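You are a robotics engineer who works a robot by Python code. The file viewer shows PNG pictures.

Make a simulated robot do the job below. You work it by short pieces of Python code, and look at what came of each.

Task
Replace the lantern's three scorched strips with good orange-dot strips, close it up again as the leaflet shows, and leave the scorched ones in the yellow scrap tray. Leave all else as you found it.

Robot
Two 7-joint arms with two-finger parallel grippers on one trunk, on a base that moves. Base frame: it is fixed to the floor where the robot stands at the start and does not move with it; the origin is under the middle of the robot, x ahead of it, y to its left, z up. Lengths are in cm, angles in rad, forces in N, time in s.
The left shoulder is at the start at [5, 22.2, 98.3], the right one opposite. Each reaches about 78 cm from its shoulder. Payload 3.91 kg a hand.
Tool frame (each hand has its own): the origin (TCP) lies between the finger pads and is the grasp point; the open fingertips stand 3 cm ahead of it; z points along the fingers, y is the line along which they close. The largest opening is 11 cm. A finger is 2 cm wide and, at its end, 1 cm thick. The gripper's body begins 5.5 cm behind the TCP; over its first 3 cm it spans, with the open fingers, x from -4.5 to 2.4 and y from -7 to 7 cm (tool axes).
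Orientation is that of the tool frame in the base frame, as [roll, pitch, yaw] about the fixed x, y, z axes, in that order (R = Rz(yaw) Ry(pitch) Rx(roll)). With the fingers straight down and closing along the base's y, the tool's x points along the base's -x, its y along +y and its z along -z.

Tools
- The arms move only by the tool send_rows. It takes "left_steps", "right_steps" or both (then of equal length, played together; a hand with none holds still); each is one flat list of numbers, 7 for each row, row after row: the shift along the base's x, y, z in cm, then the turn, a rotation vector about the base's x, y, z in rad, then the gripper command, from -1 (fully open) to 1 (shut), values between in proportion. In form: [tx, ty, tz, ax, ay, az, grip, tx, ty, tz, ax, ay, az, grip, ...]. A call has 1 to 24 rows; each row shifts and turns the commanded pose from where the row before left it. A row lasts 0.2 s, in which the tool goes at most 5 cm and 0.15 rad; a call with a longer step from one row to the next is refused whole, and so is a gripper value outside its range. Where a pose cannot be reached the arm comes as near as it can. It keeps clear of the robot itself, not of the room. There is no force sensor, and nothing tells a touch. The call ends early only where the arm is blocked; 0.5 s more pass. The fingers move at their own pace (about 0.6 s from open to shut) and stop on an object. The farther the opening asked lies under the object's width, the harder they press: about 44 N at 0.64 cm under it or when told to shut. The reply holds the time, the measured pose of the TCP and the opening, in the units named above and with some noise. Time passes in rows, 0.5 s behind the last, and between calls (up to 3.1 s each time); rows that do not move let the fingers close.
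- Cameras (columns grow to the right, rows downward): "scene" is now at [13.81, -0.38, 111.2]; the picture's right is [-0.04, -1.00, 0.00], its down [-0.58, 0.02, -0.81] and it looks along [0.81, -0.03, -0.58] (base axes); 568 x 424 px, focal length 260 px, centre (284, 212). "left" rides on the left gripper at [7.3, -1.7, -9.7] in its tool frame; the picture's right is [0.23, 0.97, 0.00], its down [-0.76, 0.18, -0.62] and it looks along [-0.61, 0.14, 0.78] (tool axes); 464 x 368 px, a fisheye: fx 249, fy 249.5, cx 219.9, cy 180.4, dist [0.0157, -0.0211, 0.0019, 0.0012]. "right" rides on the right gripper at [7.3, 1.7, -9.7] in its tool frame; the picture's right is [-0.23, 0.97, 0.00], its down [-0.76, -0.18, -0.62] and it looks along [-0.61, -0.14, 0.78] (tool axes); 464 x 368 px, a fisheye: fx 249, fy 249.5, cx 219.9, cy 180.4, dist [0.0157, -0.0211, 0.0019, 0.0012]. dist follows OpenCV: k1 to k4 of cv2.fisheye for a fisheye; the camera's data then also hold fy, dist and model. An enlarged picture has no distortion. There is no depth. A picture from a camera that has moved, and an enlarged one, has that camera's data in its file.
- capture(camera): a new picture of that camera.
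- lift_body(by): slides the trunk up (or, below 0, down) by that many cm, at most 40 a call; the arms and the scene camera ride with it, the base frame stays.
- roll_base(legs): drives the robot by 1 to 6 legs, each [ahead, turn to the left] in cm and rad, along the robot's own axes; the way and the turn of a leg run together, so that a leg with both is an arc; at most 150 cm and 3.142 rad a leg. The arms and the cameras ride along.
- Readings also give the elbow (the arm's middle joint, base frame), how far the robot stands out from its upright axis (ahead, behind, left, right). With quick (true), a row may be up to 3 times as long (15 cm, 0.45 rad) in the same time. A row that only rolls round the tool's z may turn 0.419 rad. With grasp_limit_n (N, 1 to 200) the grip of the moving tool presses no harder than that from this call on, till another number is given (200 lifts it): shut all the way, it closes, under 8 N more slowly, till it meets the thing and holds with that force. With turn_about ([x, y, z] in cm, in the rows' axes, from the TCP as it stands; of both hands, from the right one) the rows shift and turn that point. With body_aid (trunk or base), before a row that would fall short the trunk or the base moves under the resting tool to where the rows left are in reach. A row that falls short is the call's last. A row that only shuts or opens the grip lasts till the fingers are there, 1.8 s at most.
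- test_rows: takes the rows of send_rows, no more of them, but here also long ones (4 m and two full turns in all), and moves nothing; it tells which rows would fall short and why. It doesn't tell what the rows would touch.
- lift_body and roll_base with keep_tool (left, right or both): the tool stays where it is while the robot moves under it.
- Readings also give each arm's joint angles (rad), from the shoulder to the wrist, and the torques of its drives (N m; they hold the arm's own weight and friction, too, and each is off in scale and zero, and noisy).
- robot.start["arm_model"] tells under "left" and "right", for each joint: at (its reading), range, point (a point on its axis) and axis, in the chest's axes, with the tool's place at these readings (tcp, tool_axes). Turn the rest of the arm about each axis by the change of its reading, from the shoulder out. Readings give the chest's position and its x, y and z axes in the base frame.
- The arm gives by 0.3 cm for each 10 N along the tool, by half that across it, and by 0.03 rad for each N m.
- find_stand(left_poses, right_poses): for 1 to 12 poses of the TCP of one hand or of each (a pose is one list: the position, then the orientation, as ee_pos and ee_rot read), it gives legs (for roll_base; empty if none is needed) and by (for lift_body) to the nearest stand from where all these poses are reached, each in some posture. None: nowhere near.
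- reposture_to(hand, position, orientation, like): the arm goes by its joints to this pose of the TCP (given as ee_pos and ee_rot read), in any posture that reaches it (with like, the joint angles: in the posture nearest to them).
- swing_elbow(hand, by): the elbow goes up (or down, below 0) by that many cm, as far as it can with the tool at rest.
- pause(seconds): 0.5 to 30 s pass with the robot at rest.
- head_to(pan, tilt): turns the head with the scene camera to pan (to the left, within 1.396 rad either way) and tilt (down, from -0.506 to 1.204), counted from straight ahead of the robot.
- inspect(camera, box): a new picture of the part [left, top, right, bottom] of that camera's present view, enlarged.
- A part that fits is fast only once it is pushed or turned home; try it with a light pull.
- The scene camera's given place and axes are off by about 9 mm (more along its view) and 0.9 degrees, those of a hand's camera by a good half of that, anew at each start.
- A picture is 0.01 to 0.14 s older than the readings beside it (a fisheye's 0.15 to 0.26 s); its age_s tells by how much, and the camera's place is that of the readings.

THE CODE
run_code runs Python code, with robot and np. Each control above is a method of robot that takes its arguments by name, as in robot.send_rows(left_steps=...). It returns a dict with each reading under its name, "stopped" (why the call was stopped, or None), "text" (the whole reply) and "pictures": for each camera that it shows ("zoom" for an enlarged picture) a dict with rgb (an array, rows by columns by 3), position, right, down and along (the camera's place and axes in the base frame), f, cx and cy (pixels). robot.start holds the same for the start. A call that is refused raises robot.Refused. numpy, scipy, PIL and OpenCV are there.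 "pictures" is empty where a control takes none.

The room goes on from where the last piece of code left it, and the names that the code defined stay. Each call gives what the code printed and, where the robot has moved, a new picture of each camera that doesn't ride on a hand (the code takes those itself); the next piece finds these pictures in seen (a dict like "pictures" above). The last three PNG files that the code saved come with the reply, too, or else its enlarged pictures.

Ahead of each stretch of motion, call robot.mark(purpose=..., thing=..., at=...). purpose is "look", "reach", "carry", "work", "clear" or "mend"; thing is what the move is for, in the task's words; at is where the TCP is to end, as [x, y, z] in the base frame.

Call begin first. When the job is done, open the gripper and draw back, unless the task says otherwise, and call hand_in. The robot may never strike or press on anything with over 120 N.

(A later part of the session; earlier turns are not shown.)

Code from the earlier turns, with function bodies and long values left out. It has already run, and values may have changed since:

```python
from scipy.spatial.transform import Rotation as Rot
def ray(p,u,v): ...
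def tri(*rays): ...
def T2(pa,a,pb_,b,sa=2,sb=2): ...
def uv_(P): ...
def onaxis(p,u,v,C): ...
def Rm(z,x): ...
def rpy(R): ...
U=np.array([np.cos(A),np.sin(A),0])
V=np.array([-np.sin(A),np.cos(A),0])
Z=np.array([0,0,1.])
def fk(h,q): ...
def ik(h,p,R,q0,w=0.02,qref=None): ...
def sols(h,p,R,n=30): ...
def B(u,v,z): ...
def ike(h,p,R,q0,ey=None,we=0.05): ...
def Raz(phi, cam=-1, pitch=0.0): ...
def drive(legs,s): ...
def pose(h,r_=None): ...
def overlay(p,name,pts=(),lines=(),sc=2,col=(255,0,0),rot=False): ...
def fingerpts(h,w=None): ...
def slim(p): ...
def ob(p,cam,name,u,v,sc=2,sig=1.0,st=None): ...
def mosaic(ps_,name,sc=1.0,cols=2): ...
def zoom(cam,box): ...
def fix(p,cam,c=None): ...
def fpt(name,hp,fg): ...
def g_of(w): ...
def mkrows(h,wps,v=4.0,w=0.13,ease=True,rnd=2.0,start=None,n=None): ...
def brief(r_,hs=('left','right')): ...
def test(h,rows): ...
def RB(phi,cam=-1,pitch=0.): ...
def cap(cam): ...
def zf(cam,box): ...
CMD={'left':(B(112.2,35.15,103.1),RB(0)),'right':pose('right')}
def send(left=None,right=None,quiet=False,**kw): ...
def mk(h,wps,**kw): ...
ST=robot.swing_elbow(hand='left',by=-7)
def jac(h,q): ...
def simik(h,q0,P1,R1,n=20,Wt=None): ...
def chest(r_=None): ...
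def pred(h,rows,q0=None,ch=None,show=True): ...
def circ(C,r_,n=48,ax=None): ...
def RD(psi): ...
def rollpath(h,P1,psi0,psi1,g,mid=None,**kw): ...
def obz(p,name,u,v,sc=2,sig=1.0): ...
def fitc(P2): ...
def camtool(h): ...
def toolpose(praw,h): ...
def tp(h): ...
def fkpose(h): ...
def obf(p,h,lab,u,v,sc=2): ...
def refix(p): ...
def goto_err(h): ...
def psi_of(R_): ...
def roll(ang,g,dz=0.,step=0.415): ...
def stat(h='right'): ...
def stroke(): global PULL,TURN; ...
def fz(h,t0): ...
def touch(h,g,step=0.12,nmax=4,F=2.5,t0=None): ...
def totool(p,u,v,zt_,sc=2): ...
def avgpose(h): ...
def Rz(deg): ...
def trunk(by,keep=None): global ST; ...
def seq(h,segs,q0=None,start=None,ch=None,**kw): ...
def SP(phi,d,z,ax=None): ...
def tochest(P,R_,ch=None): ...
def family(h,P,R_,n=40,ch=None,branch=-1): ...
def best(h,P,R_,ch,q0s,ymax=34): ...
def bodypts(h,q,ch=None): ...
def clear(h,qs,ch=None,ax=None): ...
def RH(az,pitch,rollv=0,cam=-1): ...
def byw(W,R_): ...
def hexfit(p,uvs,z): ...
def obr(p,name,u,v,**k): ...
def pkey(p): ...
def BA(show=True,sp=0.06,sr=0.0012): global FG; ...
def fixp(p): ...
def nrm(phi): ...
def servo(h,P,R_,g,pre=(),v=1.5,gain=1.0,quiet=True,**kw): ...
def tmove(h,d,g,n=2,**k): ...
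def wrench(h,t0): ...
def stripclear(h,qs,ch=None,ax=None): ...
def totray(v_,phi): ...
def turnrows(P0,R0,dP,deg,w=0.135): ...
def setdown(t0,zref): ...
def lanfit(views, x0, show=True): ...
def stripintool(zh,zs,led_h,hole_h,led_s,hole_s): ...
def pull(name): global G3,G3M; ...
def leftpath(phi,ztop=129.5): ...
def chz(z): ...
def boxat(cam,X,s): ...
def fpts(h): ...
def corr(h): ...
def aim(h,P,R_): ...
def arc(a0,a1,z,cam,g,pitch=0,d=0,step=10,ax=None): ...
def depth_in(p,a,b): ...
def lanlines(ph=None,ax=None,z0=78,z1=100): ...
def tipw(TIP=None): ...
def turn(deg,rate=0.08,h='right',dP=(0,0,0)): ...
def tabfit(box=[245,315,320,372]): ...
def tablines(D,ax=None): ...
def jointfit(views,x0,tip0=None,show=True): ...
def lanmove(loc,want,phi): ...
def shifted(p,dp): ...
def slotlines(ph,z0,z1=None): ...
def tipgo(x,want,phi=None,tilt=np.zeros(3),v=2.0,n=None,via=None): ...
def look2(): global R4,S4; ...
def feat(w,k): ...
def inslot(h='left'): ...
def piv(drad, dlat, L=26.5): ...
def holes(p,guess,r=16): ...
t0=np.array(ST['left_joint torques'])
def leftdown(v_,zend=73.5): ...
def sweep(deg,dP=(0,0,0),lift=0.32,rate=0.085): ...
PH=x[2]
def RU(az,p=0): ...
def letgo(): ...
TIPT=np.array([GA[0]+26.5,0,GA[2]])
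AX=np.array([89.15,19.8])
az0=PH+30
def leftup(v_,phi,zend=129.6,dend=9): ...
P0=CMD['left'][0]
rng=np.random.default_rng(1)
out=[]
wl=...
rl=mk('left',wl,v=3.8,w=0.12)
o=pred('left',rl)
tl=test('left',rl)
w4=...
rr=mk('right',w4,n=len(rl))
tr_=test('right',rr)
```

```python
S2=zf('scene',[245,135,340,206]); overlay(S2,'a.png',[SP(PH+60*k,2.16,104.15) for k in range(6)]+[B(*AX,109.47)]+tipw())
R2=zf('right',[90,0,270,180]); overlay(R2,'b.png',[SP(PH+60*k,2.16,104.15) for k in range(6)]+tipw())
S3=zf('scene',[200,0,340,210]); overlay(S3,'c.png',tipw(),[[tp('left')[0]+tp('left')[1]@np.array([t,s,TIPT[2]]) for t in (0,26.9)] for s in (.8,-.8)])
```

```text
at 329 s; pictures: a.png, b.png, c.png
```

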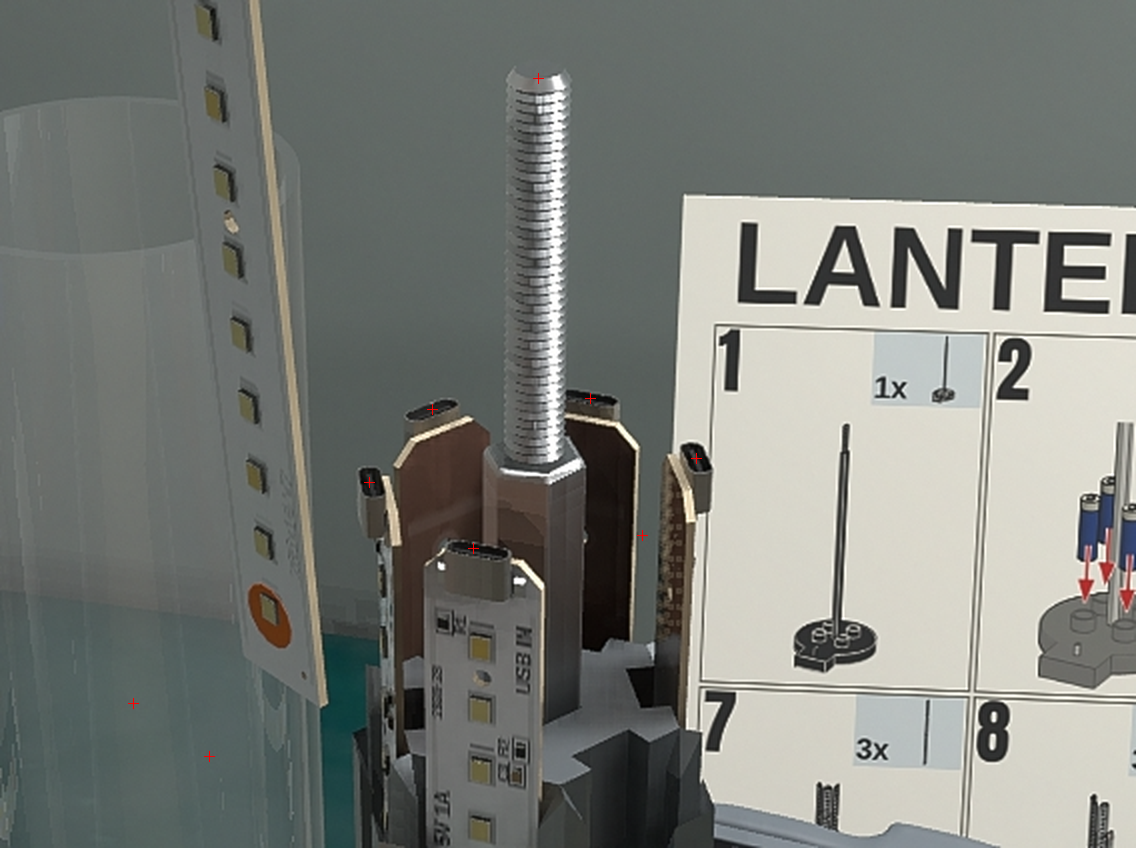

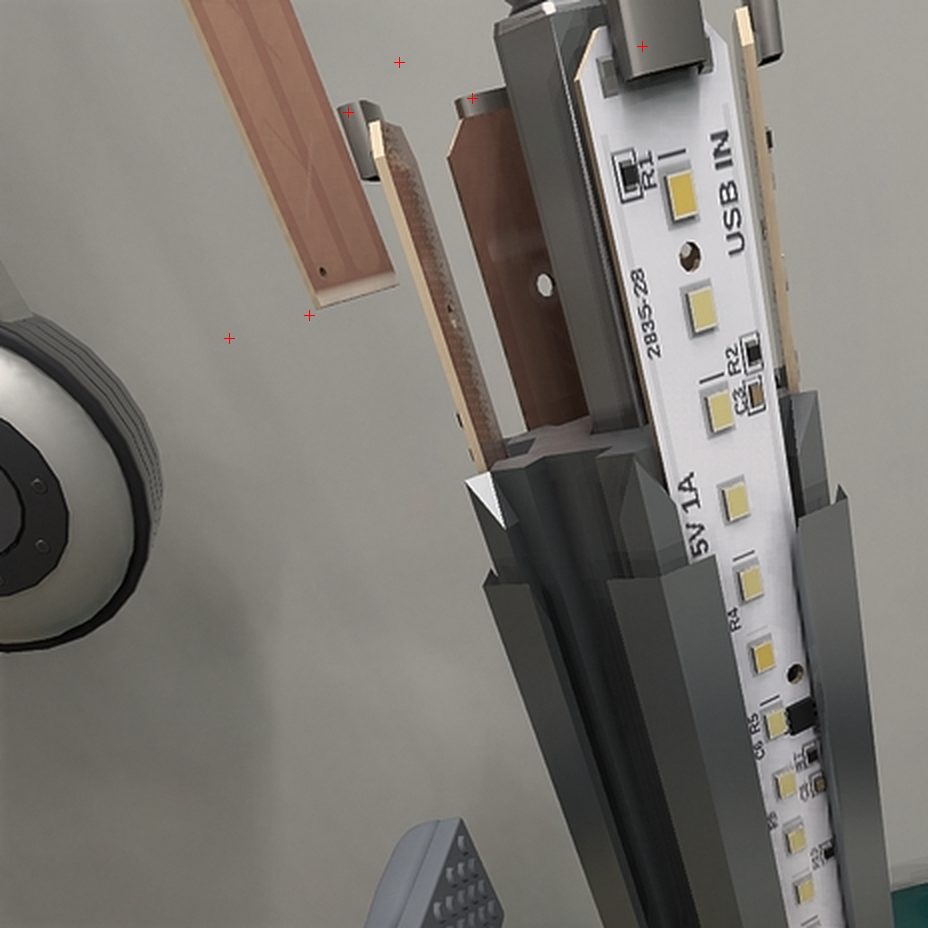

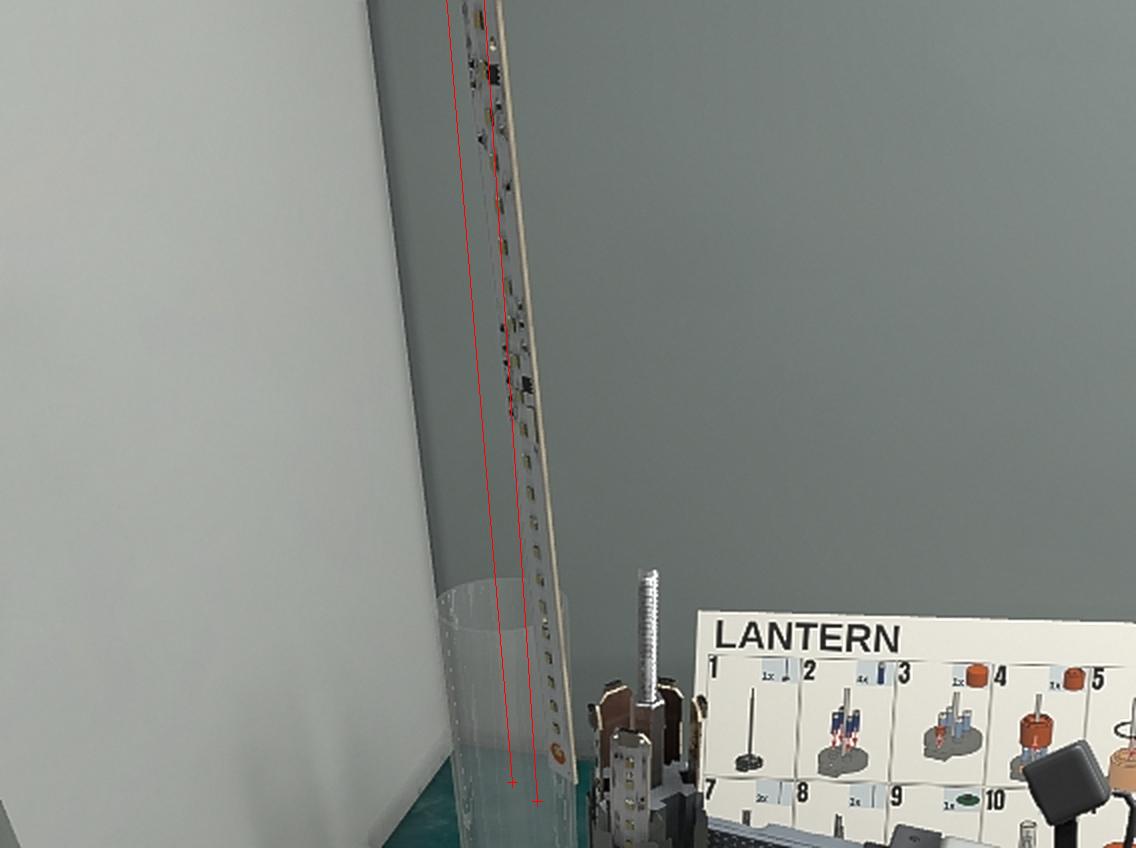

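```python
x,loc=jointfit([(S2,{('u',-1):(478,550),('u',-2):(372,480),('u',3):(432,409),('u',2):(591,398),('u',1):(696,457),'rod':(539,72),('h',-1):(482,678)},{1:(320,707),-1:(246,656)}),
                (R2,{('h',1):(689,257),('hb',-2):(544,285),('hB',1):(795,674),('v',-1):(492,471)},{})],[*AX,PH])
AX=x[:2].copy(); PH=x[2]
S2s=shifted(S2,x[7:10]); R2s=shifted(R2,x[10:13])
Ta,e1=tri(ray(S2s,320/2,707/2),ray(R2s,313/2,309/2)); Tb,e2=tri(ray(S2s,246/2,656/2),ray(R2s,395/2,286/2)); print(e1,e2,np.linalg.norm(Ta-Tb))
Pm,Rm_=corr('left'); TIPT=Rm_.T@((Ta+Tb)/2-Pm); print('tip in tool',TIPT,Rm_.T@(Ta-Tb))
PIT=np.arctan2(TIPT[2]-2.68,TIPT[0]-0.4); print('pitch',np.degrees(PIT))
Pg,Rg=aim('right',SP(PH+30,0,95),RU(PH+30)); print(uv_(Pg))
Pg=0.4*Pg+0.6*(SP(PH+30,0,95)+V*0.2+Z*0.1-U*0.05); print(uv_(Pg))
```

```text
axis [89.168 19.796] phi 53.02 dz 0.01 tip (radial,lateral,z) [  0.236  -4.338 102.746] tip-model [ 1.032 -1.132  0.235] cam shifts [array([ 0.007,  0.012, -0.015]), array([-0.173,  0.069, -0.004])] max 2.4
[0.01, 0.01] [0.02, 0.02] 1.5993896870927344
tip in tool [26.828 -0.054  4.377] [-0.013 -1.599 -0.045]
pitch 3.673750060977055
[89.064 20.067 94.977]
[89.096 20.024 95.051]
at 329 s; pictures: none, as the robot has not moved
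```

```python
def RL(phi): return RB(phi,-1,PIT)
print(uv_(RL(-37)@(TIPT-[0.4,0,2.68])))
robot.mark(purpose='reach',thing='lantern core',at=list(Pg))
rr=mk('right',[(Pg,Rg,g_of(6.5))],n=4)
rl=mk('left',[(SP(-37,8.0,129.3),RL(-37),1)],n=4)
send(left=rl,right=rr,quiet=True)
send(right=[[0,0,0,0,0,0,1]],grasp_limit_n=200,quiet=True); print('w',ST['right_grip_width'])
rr=sweep(-90); o=pred('right',rr); print(np.linalg.norm(o['wr'][-1]-uv_(np.array(ST['left_elbow']))))
robot.mark(purpose='work',thing='turn the lantern on the bench',at=list(CMD['right'][0]))
send(right=rr)
S2=zf('scene',[245,135,340,206]); overlay(S2,'a.png',[SP(PH-90+60*k,2.16,104.15) for k in range(6)]+[B(*AX,109.47)]+tipw())
```

```text
[ -0.032  -0.043 -26.482]
w 4.65
right rows 21: q end [ 0.99 -0.15 -1.54  1.44 -0.59 -1.7  -1.6 ] margin 0.25 (j2) maxdq 0.17 elbow v -23.4..-6.7 z>=94.1 end [68.8 -6.7 95.2] wrist v<=22.2 err 0.00
17.918358964119523
t 337.1 stopped None
 right uvz [89.205 19.85  94.97 ] z-axis [ 0.995 -0.095 -0.005] x-axis [ 0.005 -0.     1.   ] w 4.65 q [ 1.   -0.13 -1.56  1.47 -0.57 -1.69 -1.6 ] tq [11.09 -6.84 11.28  4.91 -2.51 -0.15 -0.29] elbow [68.9 -7.1 95.4]
  meas-cmd right [ 0.109 -0.174 -0.401] [-8.647  3.432 20.729]
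at 337 s; pictures: scene, a.png
```

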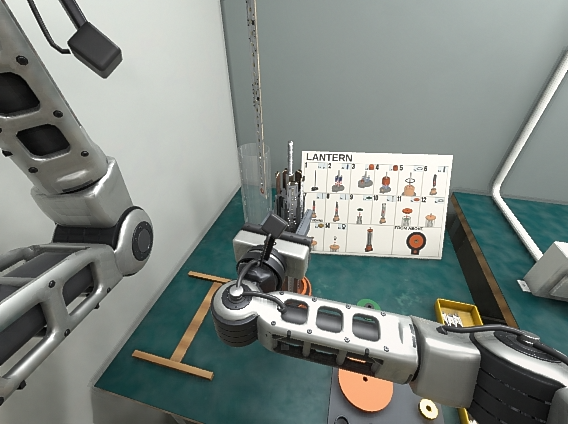

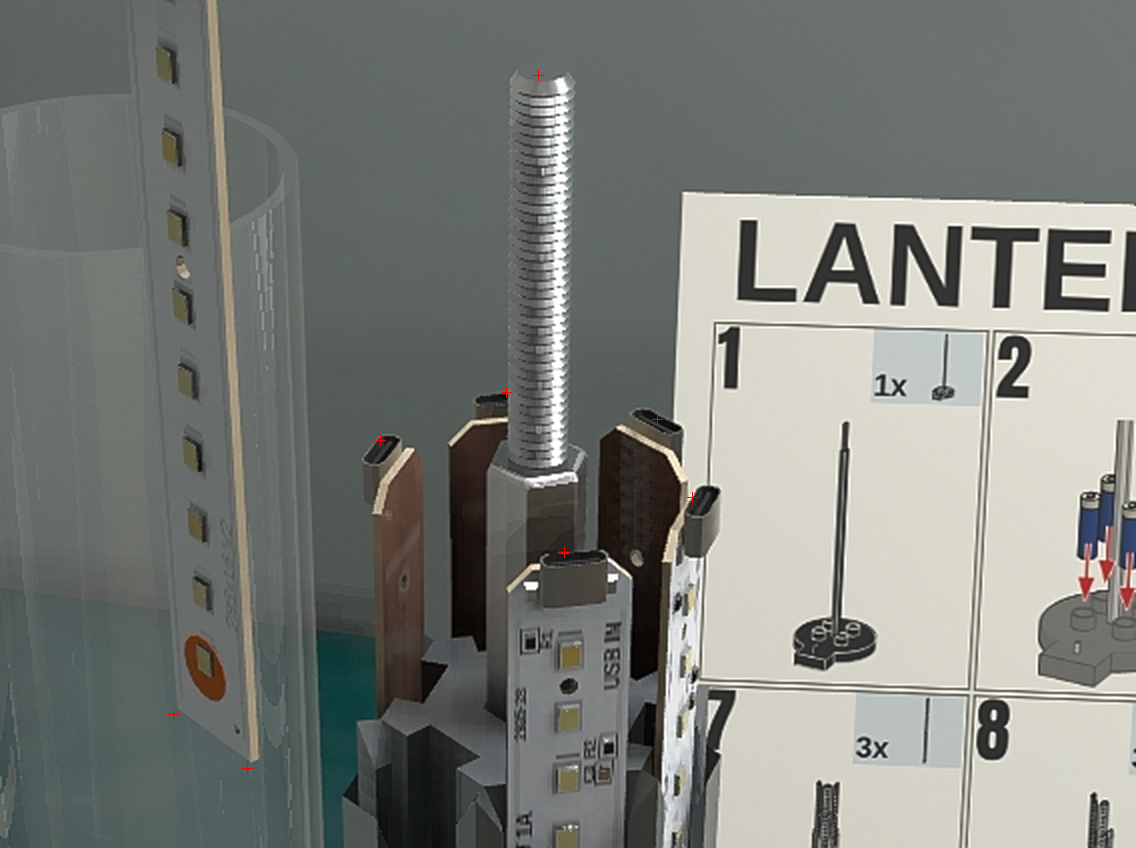

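```python
PH=-35.3; AX=np.array([89.15,19.75])
robot.mark(purpose='clear',thing='lantern core',at=list(SP(PH+90,1,96)))
r1,st=letgo()
send(right=np.vstack([r1,mkrows('right',arc(-6,PH+90,96,1,g_of(7.8),d=1.0),start=st,w=0.13)]))
```

```text
t 340.5 stopped None
 right uvz [88.484 18.904 95.8  ] z-axis [ 0.581  0.814 -0.   ] x-axis [-0.002  0.002  1.   ] w 7.82 q [ 1.15  0.45 -1.59  1.78 -0.67 -0.43 -1.29] tq [ 7.46 -0.82  9.36  3.26 -0.31 -0.2  -0.04] elbow [ 69.8 -24.1  99.9]
  meas-cmd right [-0.088 -0.03  -0.2  ] [-1.911 -2.041 -4.288]
at 341 s; pictures: scene
```

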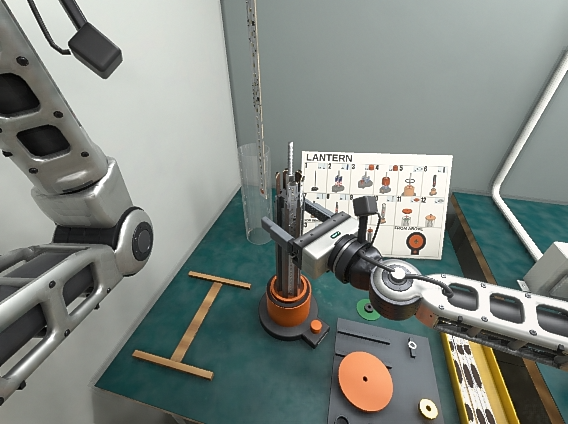

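```python
S2=zf('scene',[245,135,340,206]); overlay(S2,'a.png',[SP(PH+60*k,2.16,104.15) for k in range(6)]+[B(*AX,109.47)]+tipw())
R2=zf('right',[50,0,280,230]); overlay(R2,'b.png',[SP(PH+60*k,2.16,104.15) for k in range(6)]+tipw())
LF=zf('left',[170,30,300,160]); overlay(LF,'c.png',rot=True)
```

```text
at 341 s; pictures: a.png, b.png, c.png
```

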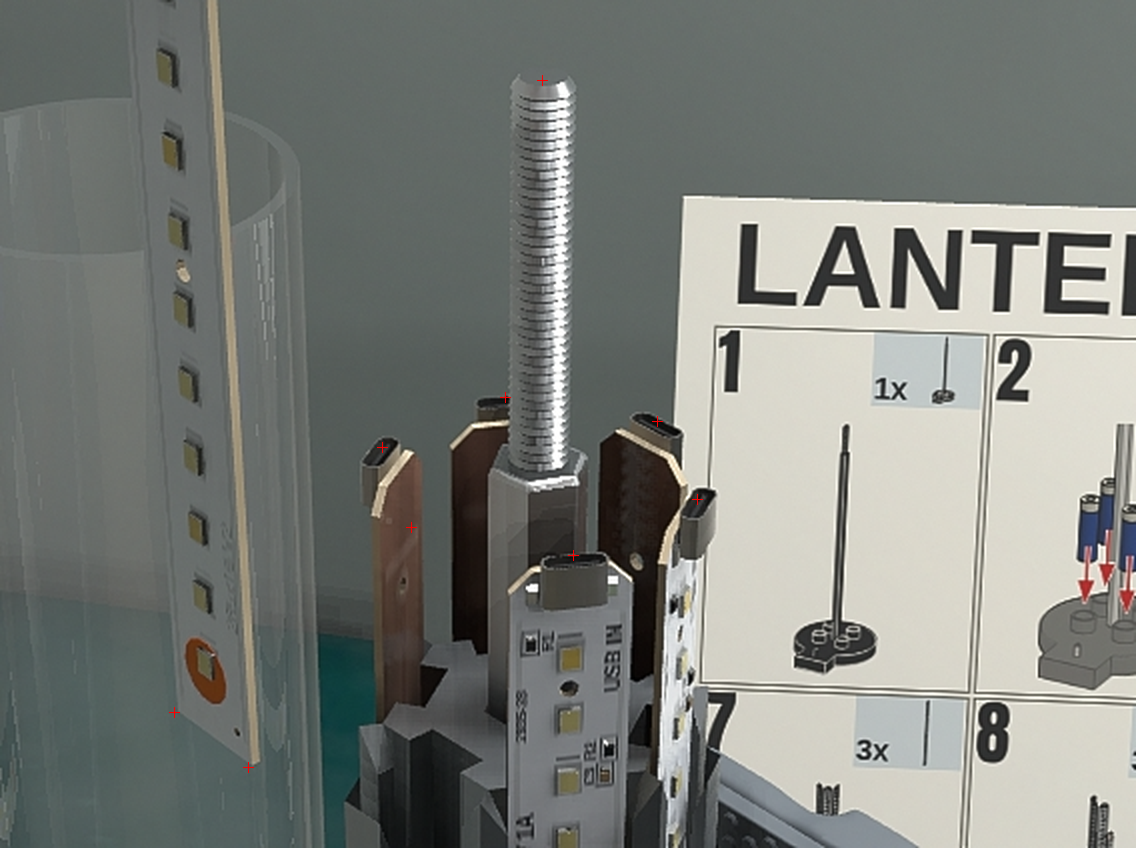

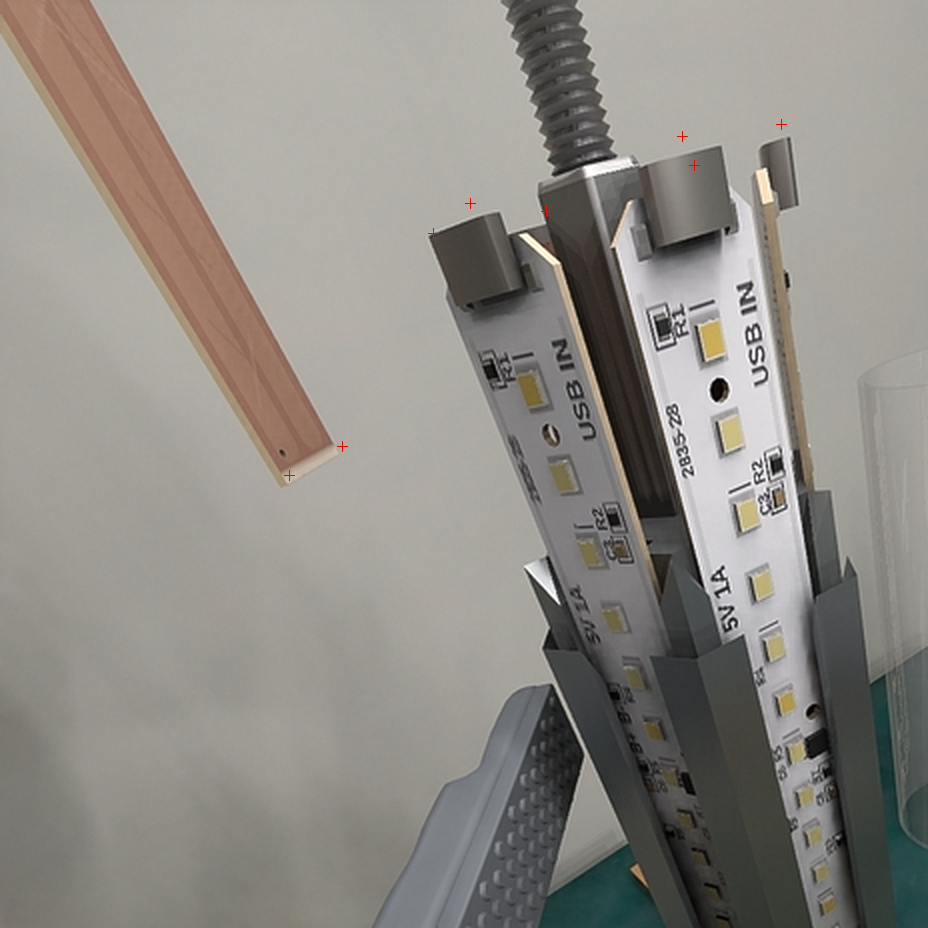

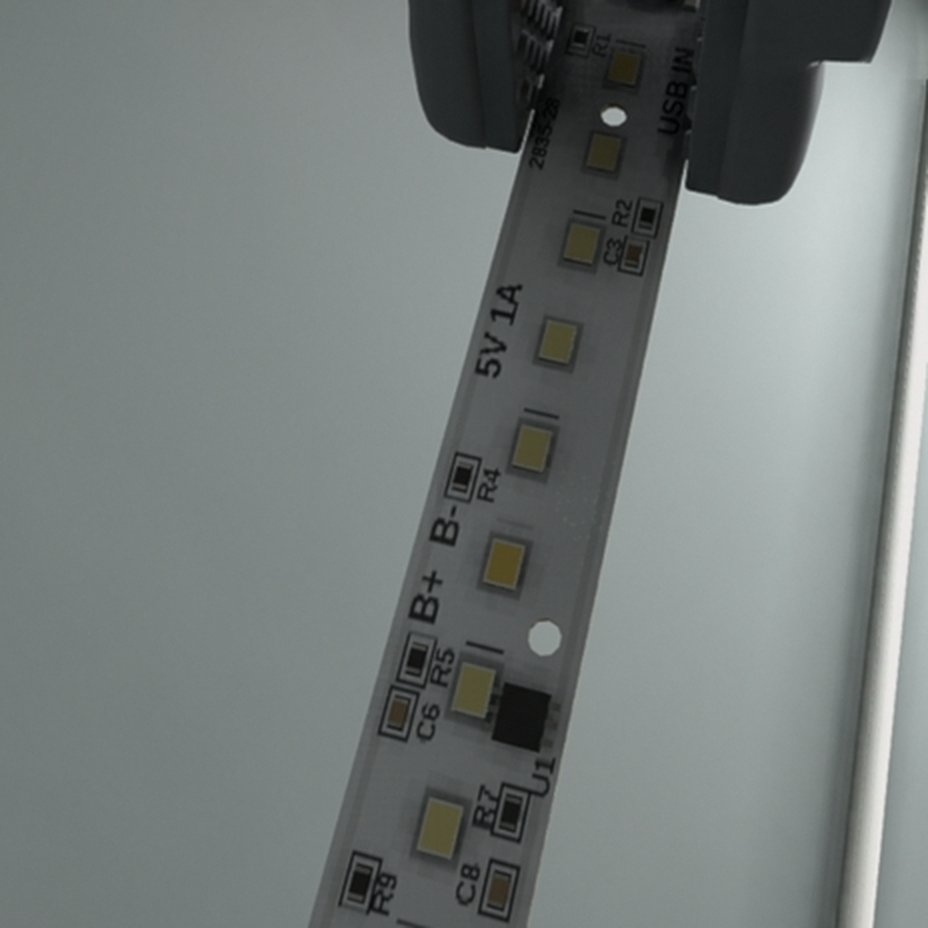

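```python
x,loc=jointfit([(S2,{('u',-1):(382,451),('u',1):(575,561),('u',3):(657,424),('u',2):(699,502),'rod':(544,81),('hb',3):(636,561),('h',1):(569,688),('hb',-1):(403,583)},{1:(253,765),-1:(177,711)}),
                (R2,{('h',2):(719,390),('h',1):(550,435),('hB',2):(814,712)},{1:(283,487),-1:(335,452)})],[*AX,PH])
AX=x[:2].copy(); PH=x[2]
PIT=np.arctan2(4.38-2.8,26.4)
tilt=Rot.from_matrix(RL(PH)@RB(PH).T).as_rotvec()
rl,Tt=tipgo(x,(2.15,0,101.2),tilt=tilt); print(Tt); o=pred('left',rl)
if np.abs(loc[2]-102.4)<0.5:
    robot.mark(purpose='carry',thing='third good strip into its slot',at=list(SP(PH,4.7,102.5)))
    send(left=rl)
```

```text
axis [89.013 19.703] phi -34.61 dz 0.00 tip (radial,lateral,z) [  5.172  -0.342 102.174] tip-model [-0.097 -0.102  0.065] cam shifts [array([-0.011, -0.02 , -0.029]), array([0.059, 0.082, 0.116])] max 2.2
[26.759 -0.197  4.358]
left rows 3: q end [ 1.14  0.21 -0.04  2.17  0.79 -1.66  0.21] margin 0.29 (j6) maxdq 0.06 elbow v 37.7..38.5 z>=100.8 end [ 71.7  37.7 100.8] wrist v<=35.5 err 0.00
t 341.6 stopped None
 left uvz [ 85.172  22.769 128.07 ] z-axis [ 0.819 -0.57  -0.063] x-axis [-0.056  0.031 -0.998] w 1.53 q [ 1.14  0.22 -0.04  2.16  0.79 -1.66  0.22] tq [11.09 -0.25  2.68 -0.08 -0.25  0.87  0.15] elbow [ 71.6  37.5 101. ]
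  meas-cmd left [ 0.115  0.285 -0.264] [-7.331  1.17   1.48 ]
at 342 s; pictures: scene
```

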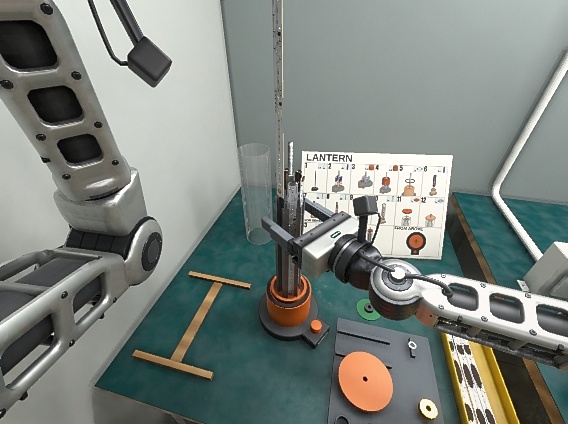

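```python
S4=zf('scene',[259,160,323,208]); overlay(S4,'a.png',tipw(),slotlines(PH,100.65))
R4=zf('right',[140,25,270,155]); overlay(R4,'b.png',tipw(),slotlines(PH,100.65))
```

```text
at 342 s; pictures: a.png, b.png
```

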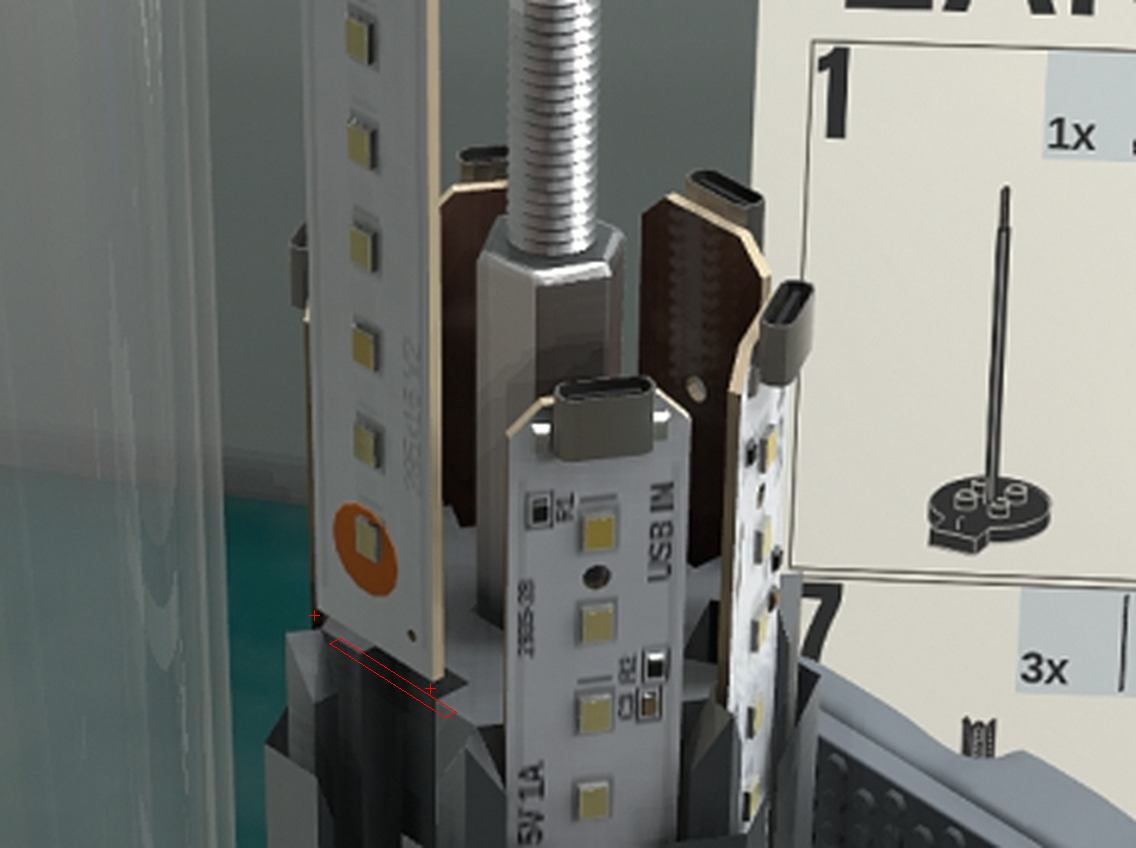

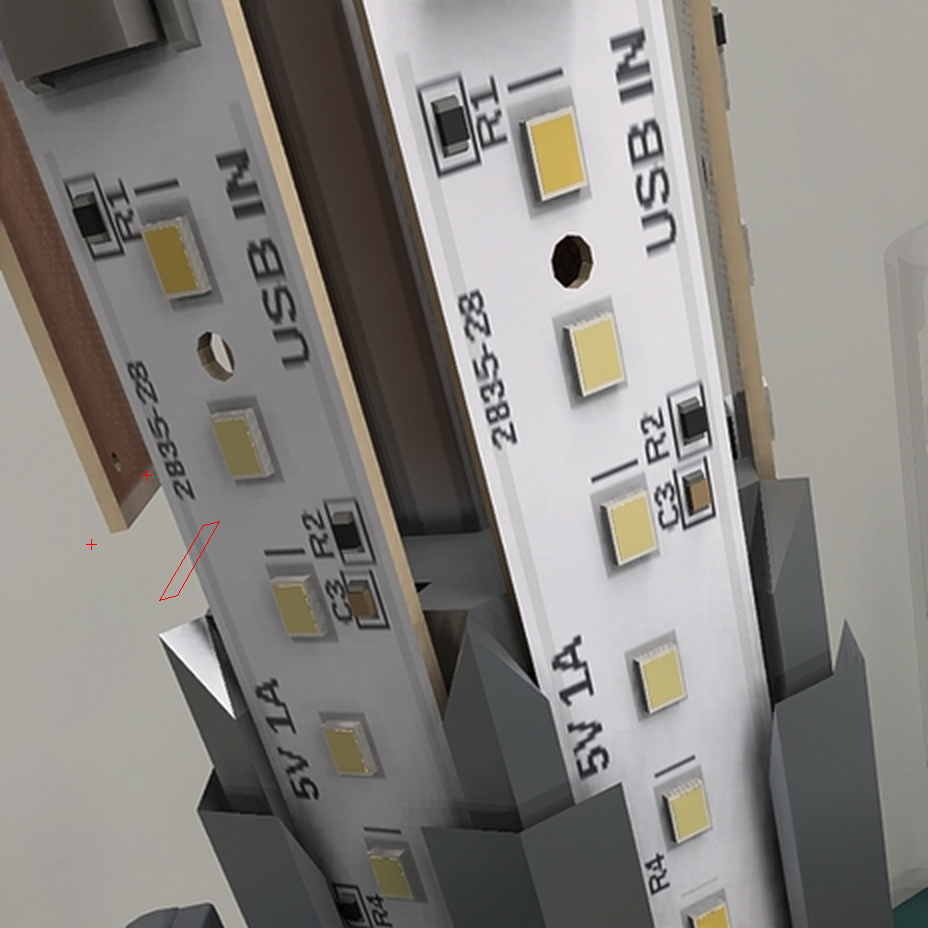

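```python
x,loc=jointfit([(S4,{('u',3):(726,189),('u',2):(788,301),('u',1):(604,388),('hb',3):(696,388),('h',1):(596,576),('v',0):(474,727)},{1:(433,679),-1:(318,607)}),
                (R4,{('h',2):(573,261),('h',1):(216,355),('v',1):(467,611)},{1:(111,533)})],[*AX,PH])
def inslot(h='left'):
    Pm,Rm_=corr(h); d=Pm-B(*AX,0); e=Rm_@(TIPT-np.array([0.4,TIPT[1],2.8]))/26.4
    print('TCP radial %.2f lateral %.2f z %.2f | strip axis rad %.4f lat %.4f'%(d@nrm(PH),d@nrm(PH+90),d[2],e@nrm(PH),e@nrm(PH+90)),'F',np.round(wrench(h,t0),1))
t0=np.array(ST['left_joint torques']); inslot()
if abs(loc[1])<0.3 and abs(loc[0]-2.1)<0.35:
    robot.mark(purpose='work',thing='slide the third good strip into its slot',at=list(SP(PH,4.7,102.5)))
    d=lanmove(loc,(2.1,0,99.6),PH); dh=d*[1,1,0]
    send(left=mk('left',[(CMD['left'][0]+dh-Z*0.3,None,1),(CMD['left'][0]+d,None,1)],n=4),quiet=True); inslot()
    S4=zf('scene',[259,172,323,220]); overlay(S4,'a.png')
    R4=zf('right',[140,50,260,170]); overlay(R4,'b.png')
```

```text
axis [89.021 19.692] phi -34.32 dz 0.00 tip (radial,lateral,z) [  2.193   0.131 101.209] tip-model [ 0.008 -0.075  0.099] cam shifts [array([ 0.011, -0.045, -0.005]), array([-0.063,  0.234,  0.007])] max 1.2
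TCP radial 4.88 lateral -0.18 z 128.15 | strip axis rad 0.0046 lat 0.0065 F [0. 0. 0.]
TCP radial 4.82 lateral -0.31 z 126.53 | strip axis rad 0.0047 lat 0.0070 F [-0.1  0.2  1.4]
at 343 s; pictures: scene, a.png, b.png
```

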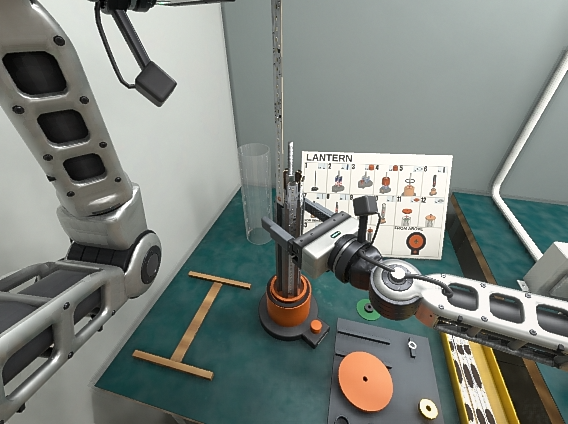

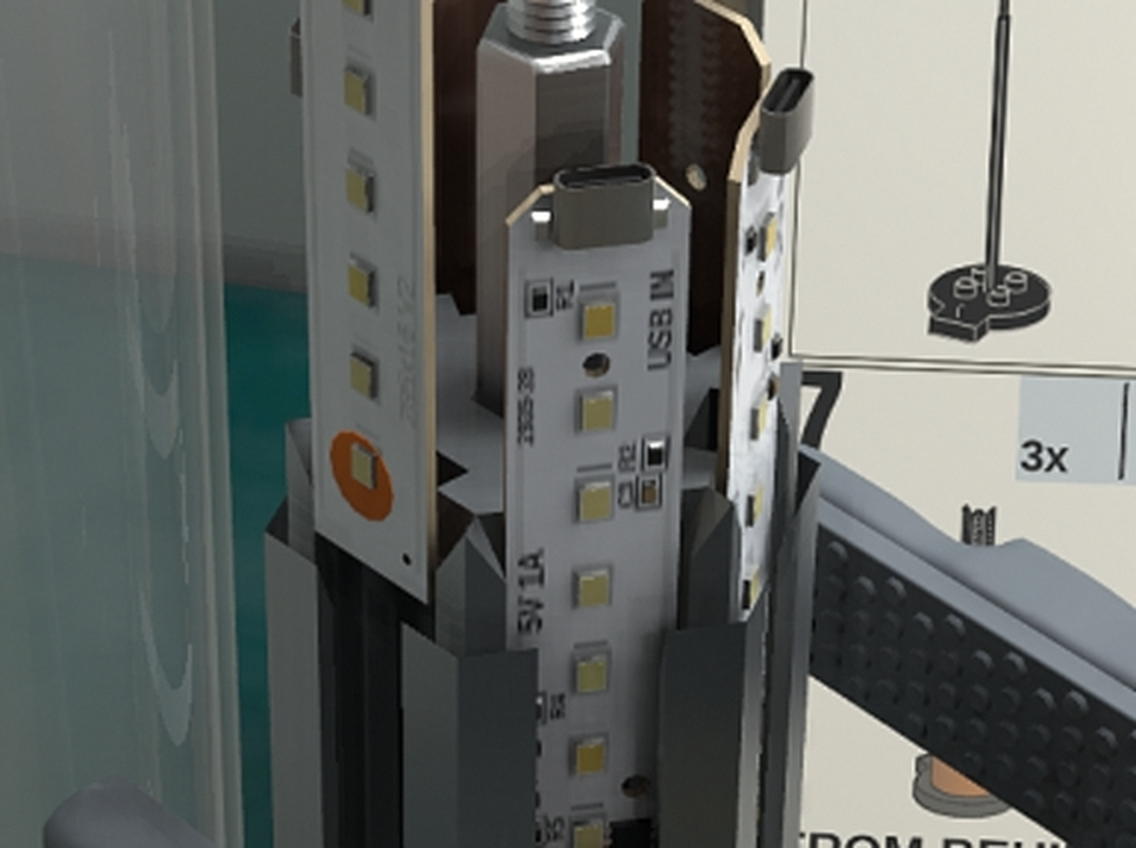

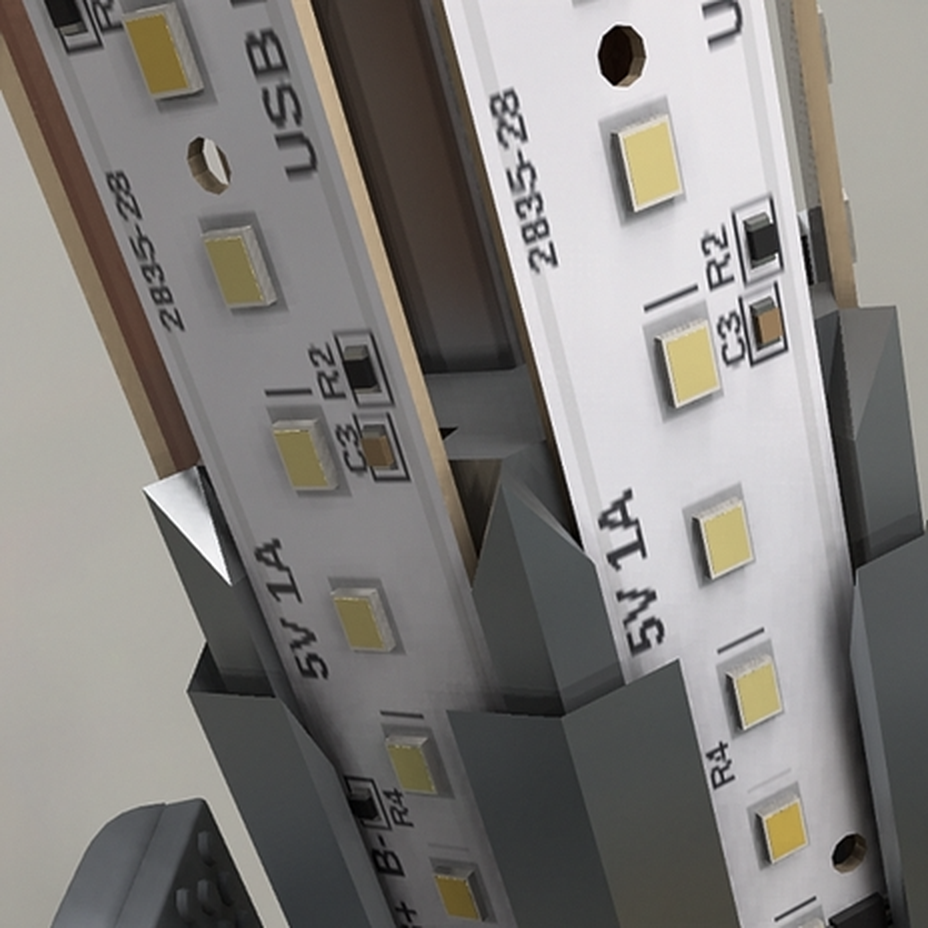

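```python
d,dR=piv(0.08,0.18)
P0=CMD['left'][0]
send(left=mk('left',[(P0-nrm(PH)*0.1-Z*0.25,None,1),(P0-nrm(PH)*0.12+d-Z*4,dR@CMD['left'][1],1)],v=0.9),quiet=True)
inslot()
S4=zf('scene',[252,150,332,240]); overlay(S4,'a.png')
LF=zf('left',[170,30,300,160]); overlay(LF,'c.png',rot=True)
```

```text
TCP radial 4.84 lateral -0.18 z 122.55 | strip axis rad 0.0040 lat -0.0047 F [-0.6  0.4  3.3]
at 344 s; pictures: scene, a.png, c.png
```

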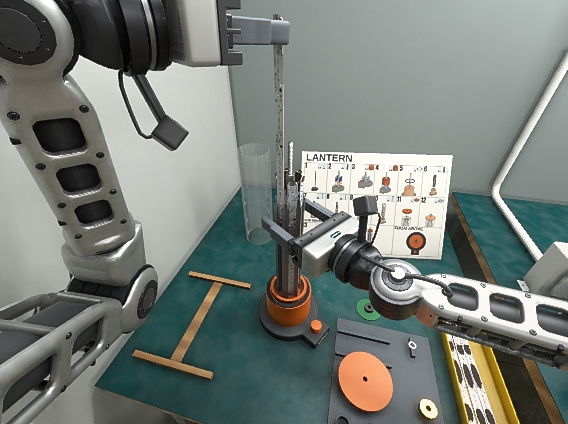

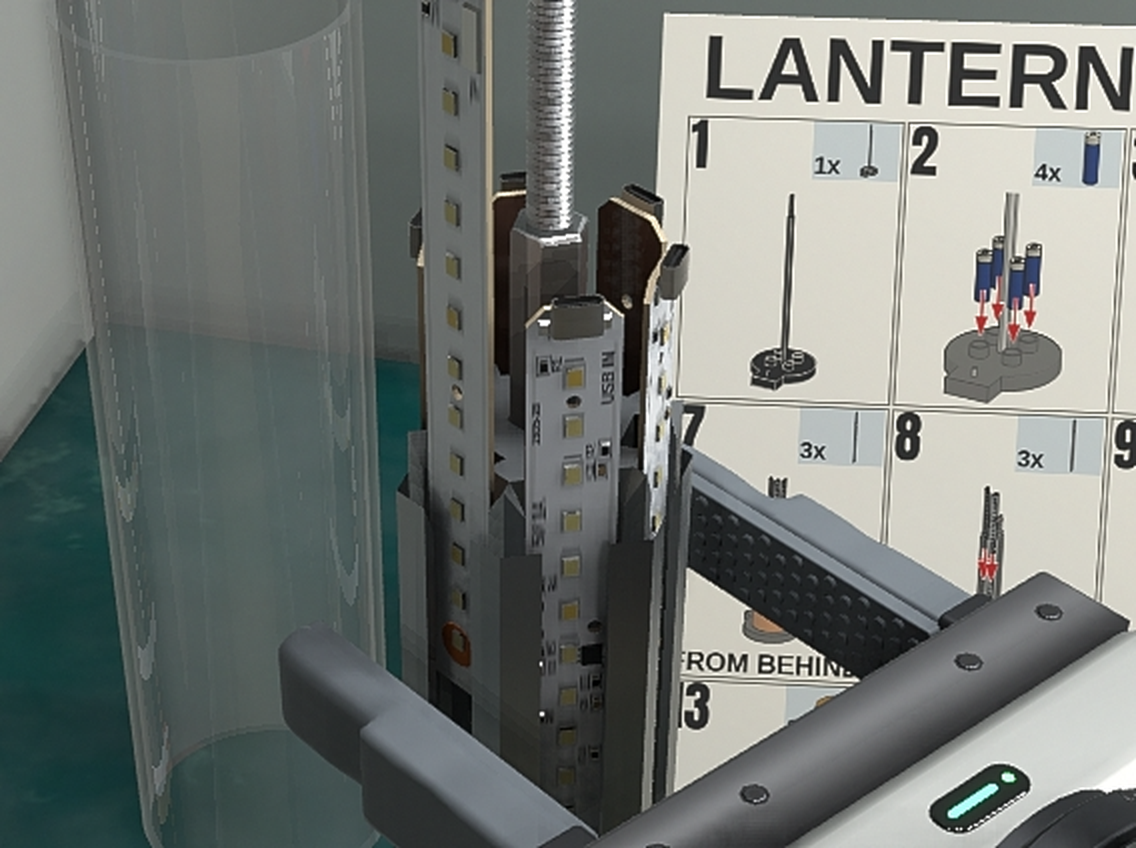

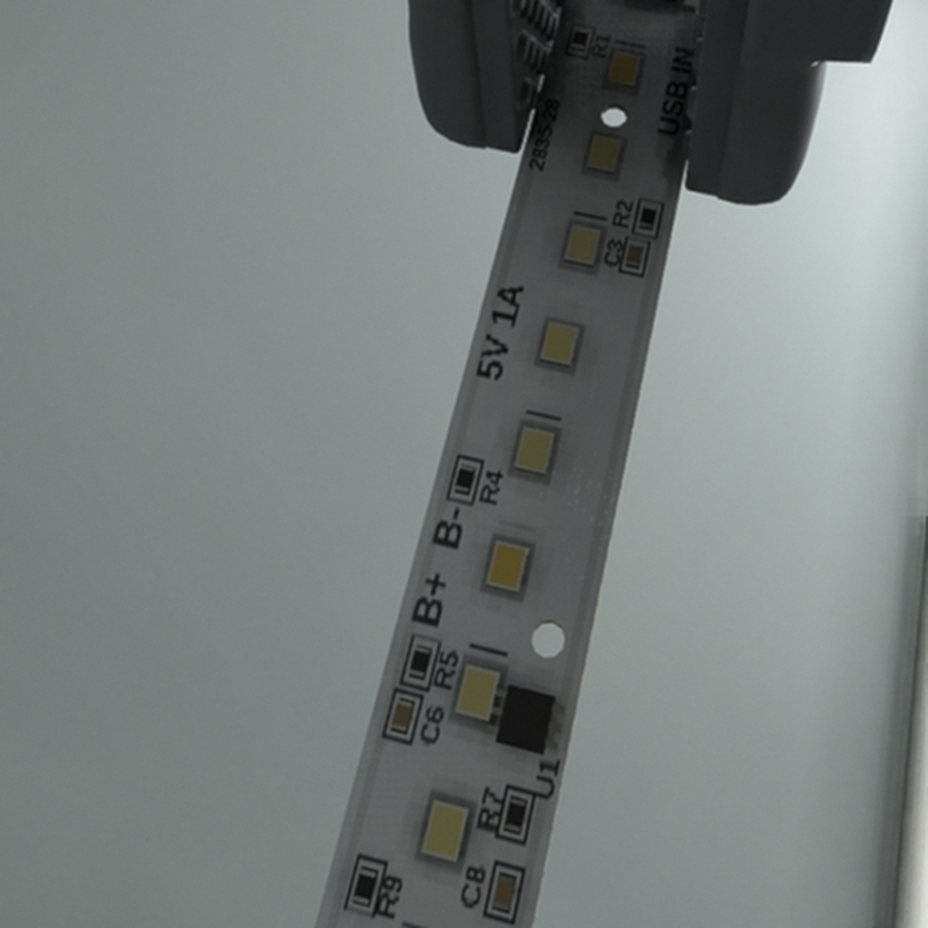

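```python
P0=CMD['left'][0]; lat=nrm(PH+90)*0.13
send(left=mk('left',[(P0+lat-nrm(PH)*0.03-Z*3,None,1),(P0+lat-nrm(PH)*0.05-Z*17.2,None,1)],v=2.0),quiet=True)
t0=np.array(ST['left_joint torques']); inslot()
send(left=mk('left',[(CMD['left'][0]-Z*2.4,None,1)],n=4),grasp_limit_n=5,quiet=True); inslot()
robot.pause(seconds=0.5)
LF=zf('left',[150,70,310,230]); overlay(LF,'a.png',rot=True)
R4=zf('right',[60,0,290,230]); overlay(R4,'b.png')
```

```text
TCP radial 4.68 lateral -0.11 z 105.45 | strip axis rad 0.0031 lat -0.0055 F [0. 0. 0.]
TCP radial 4.65 lateral -0.01 z 103.04 | strip axis rad 0.0036 lat -0.0050 F [ 0.4 -0.1  1.8]
at 348 s; pictures: scene, a.png, b.png
```

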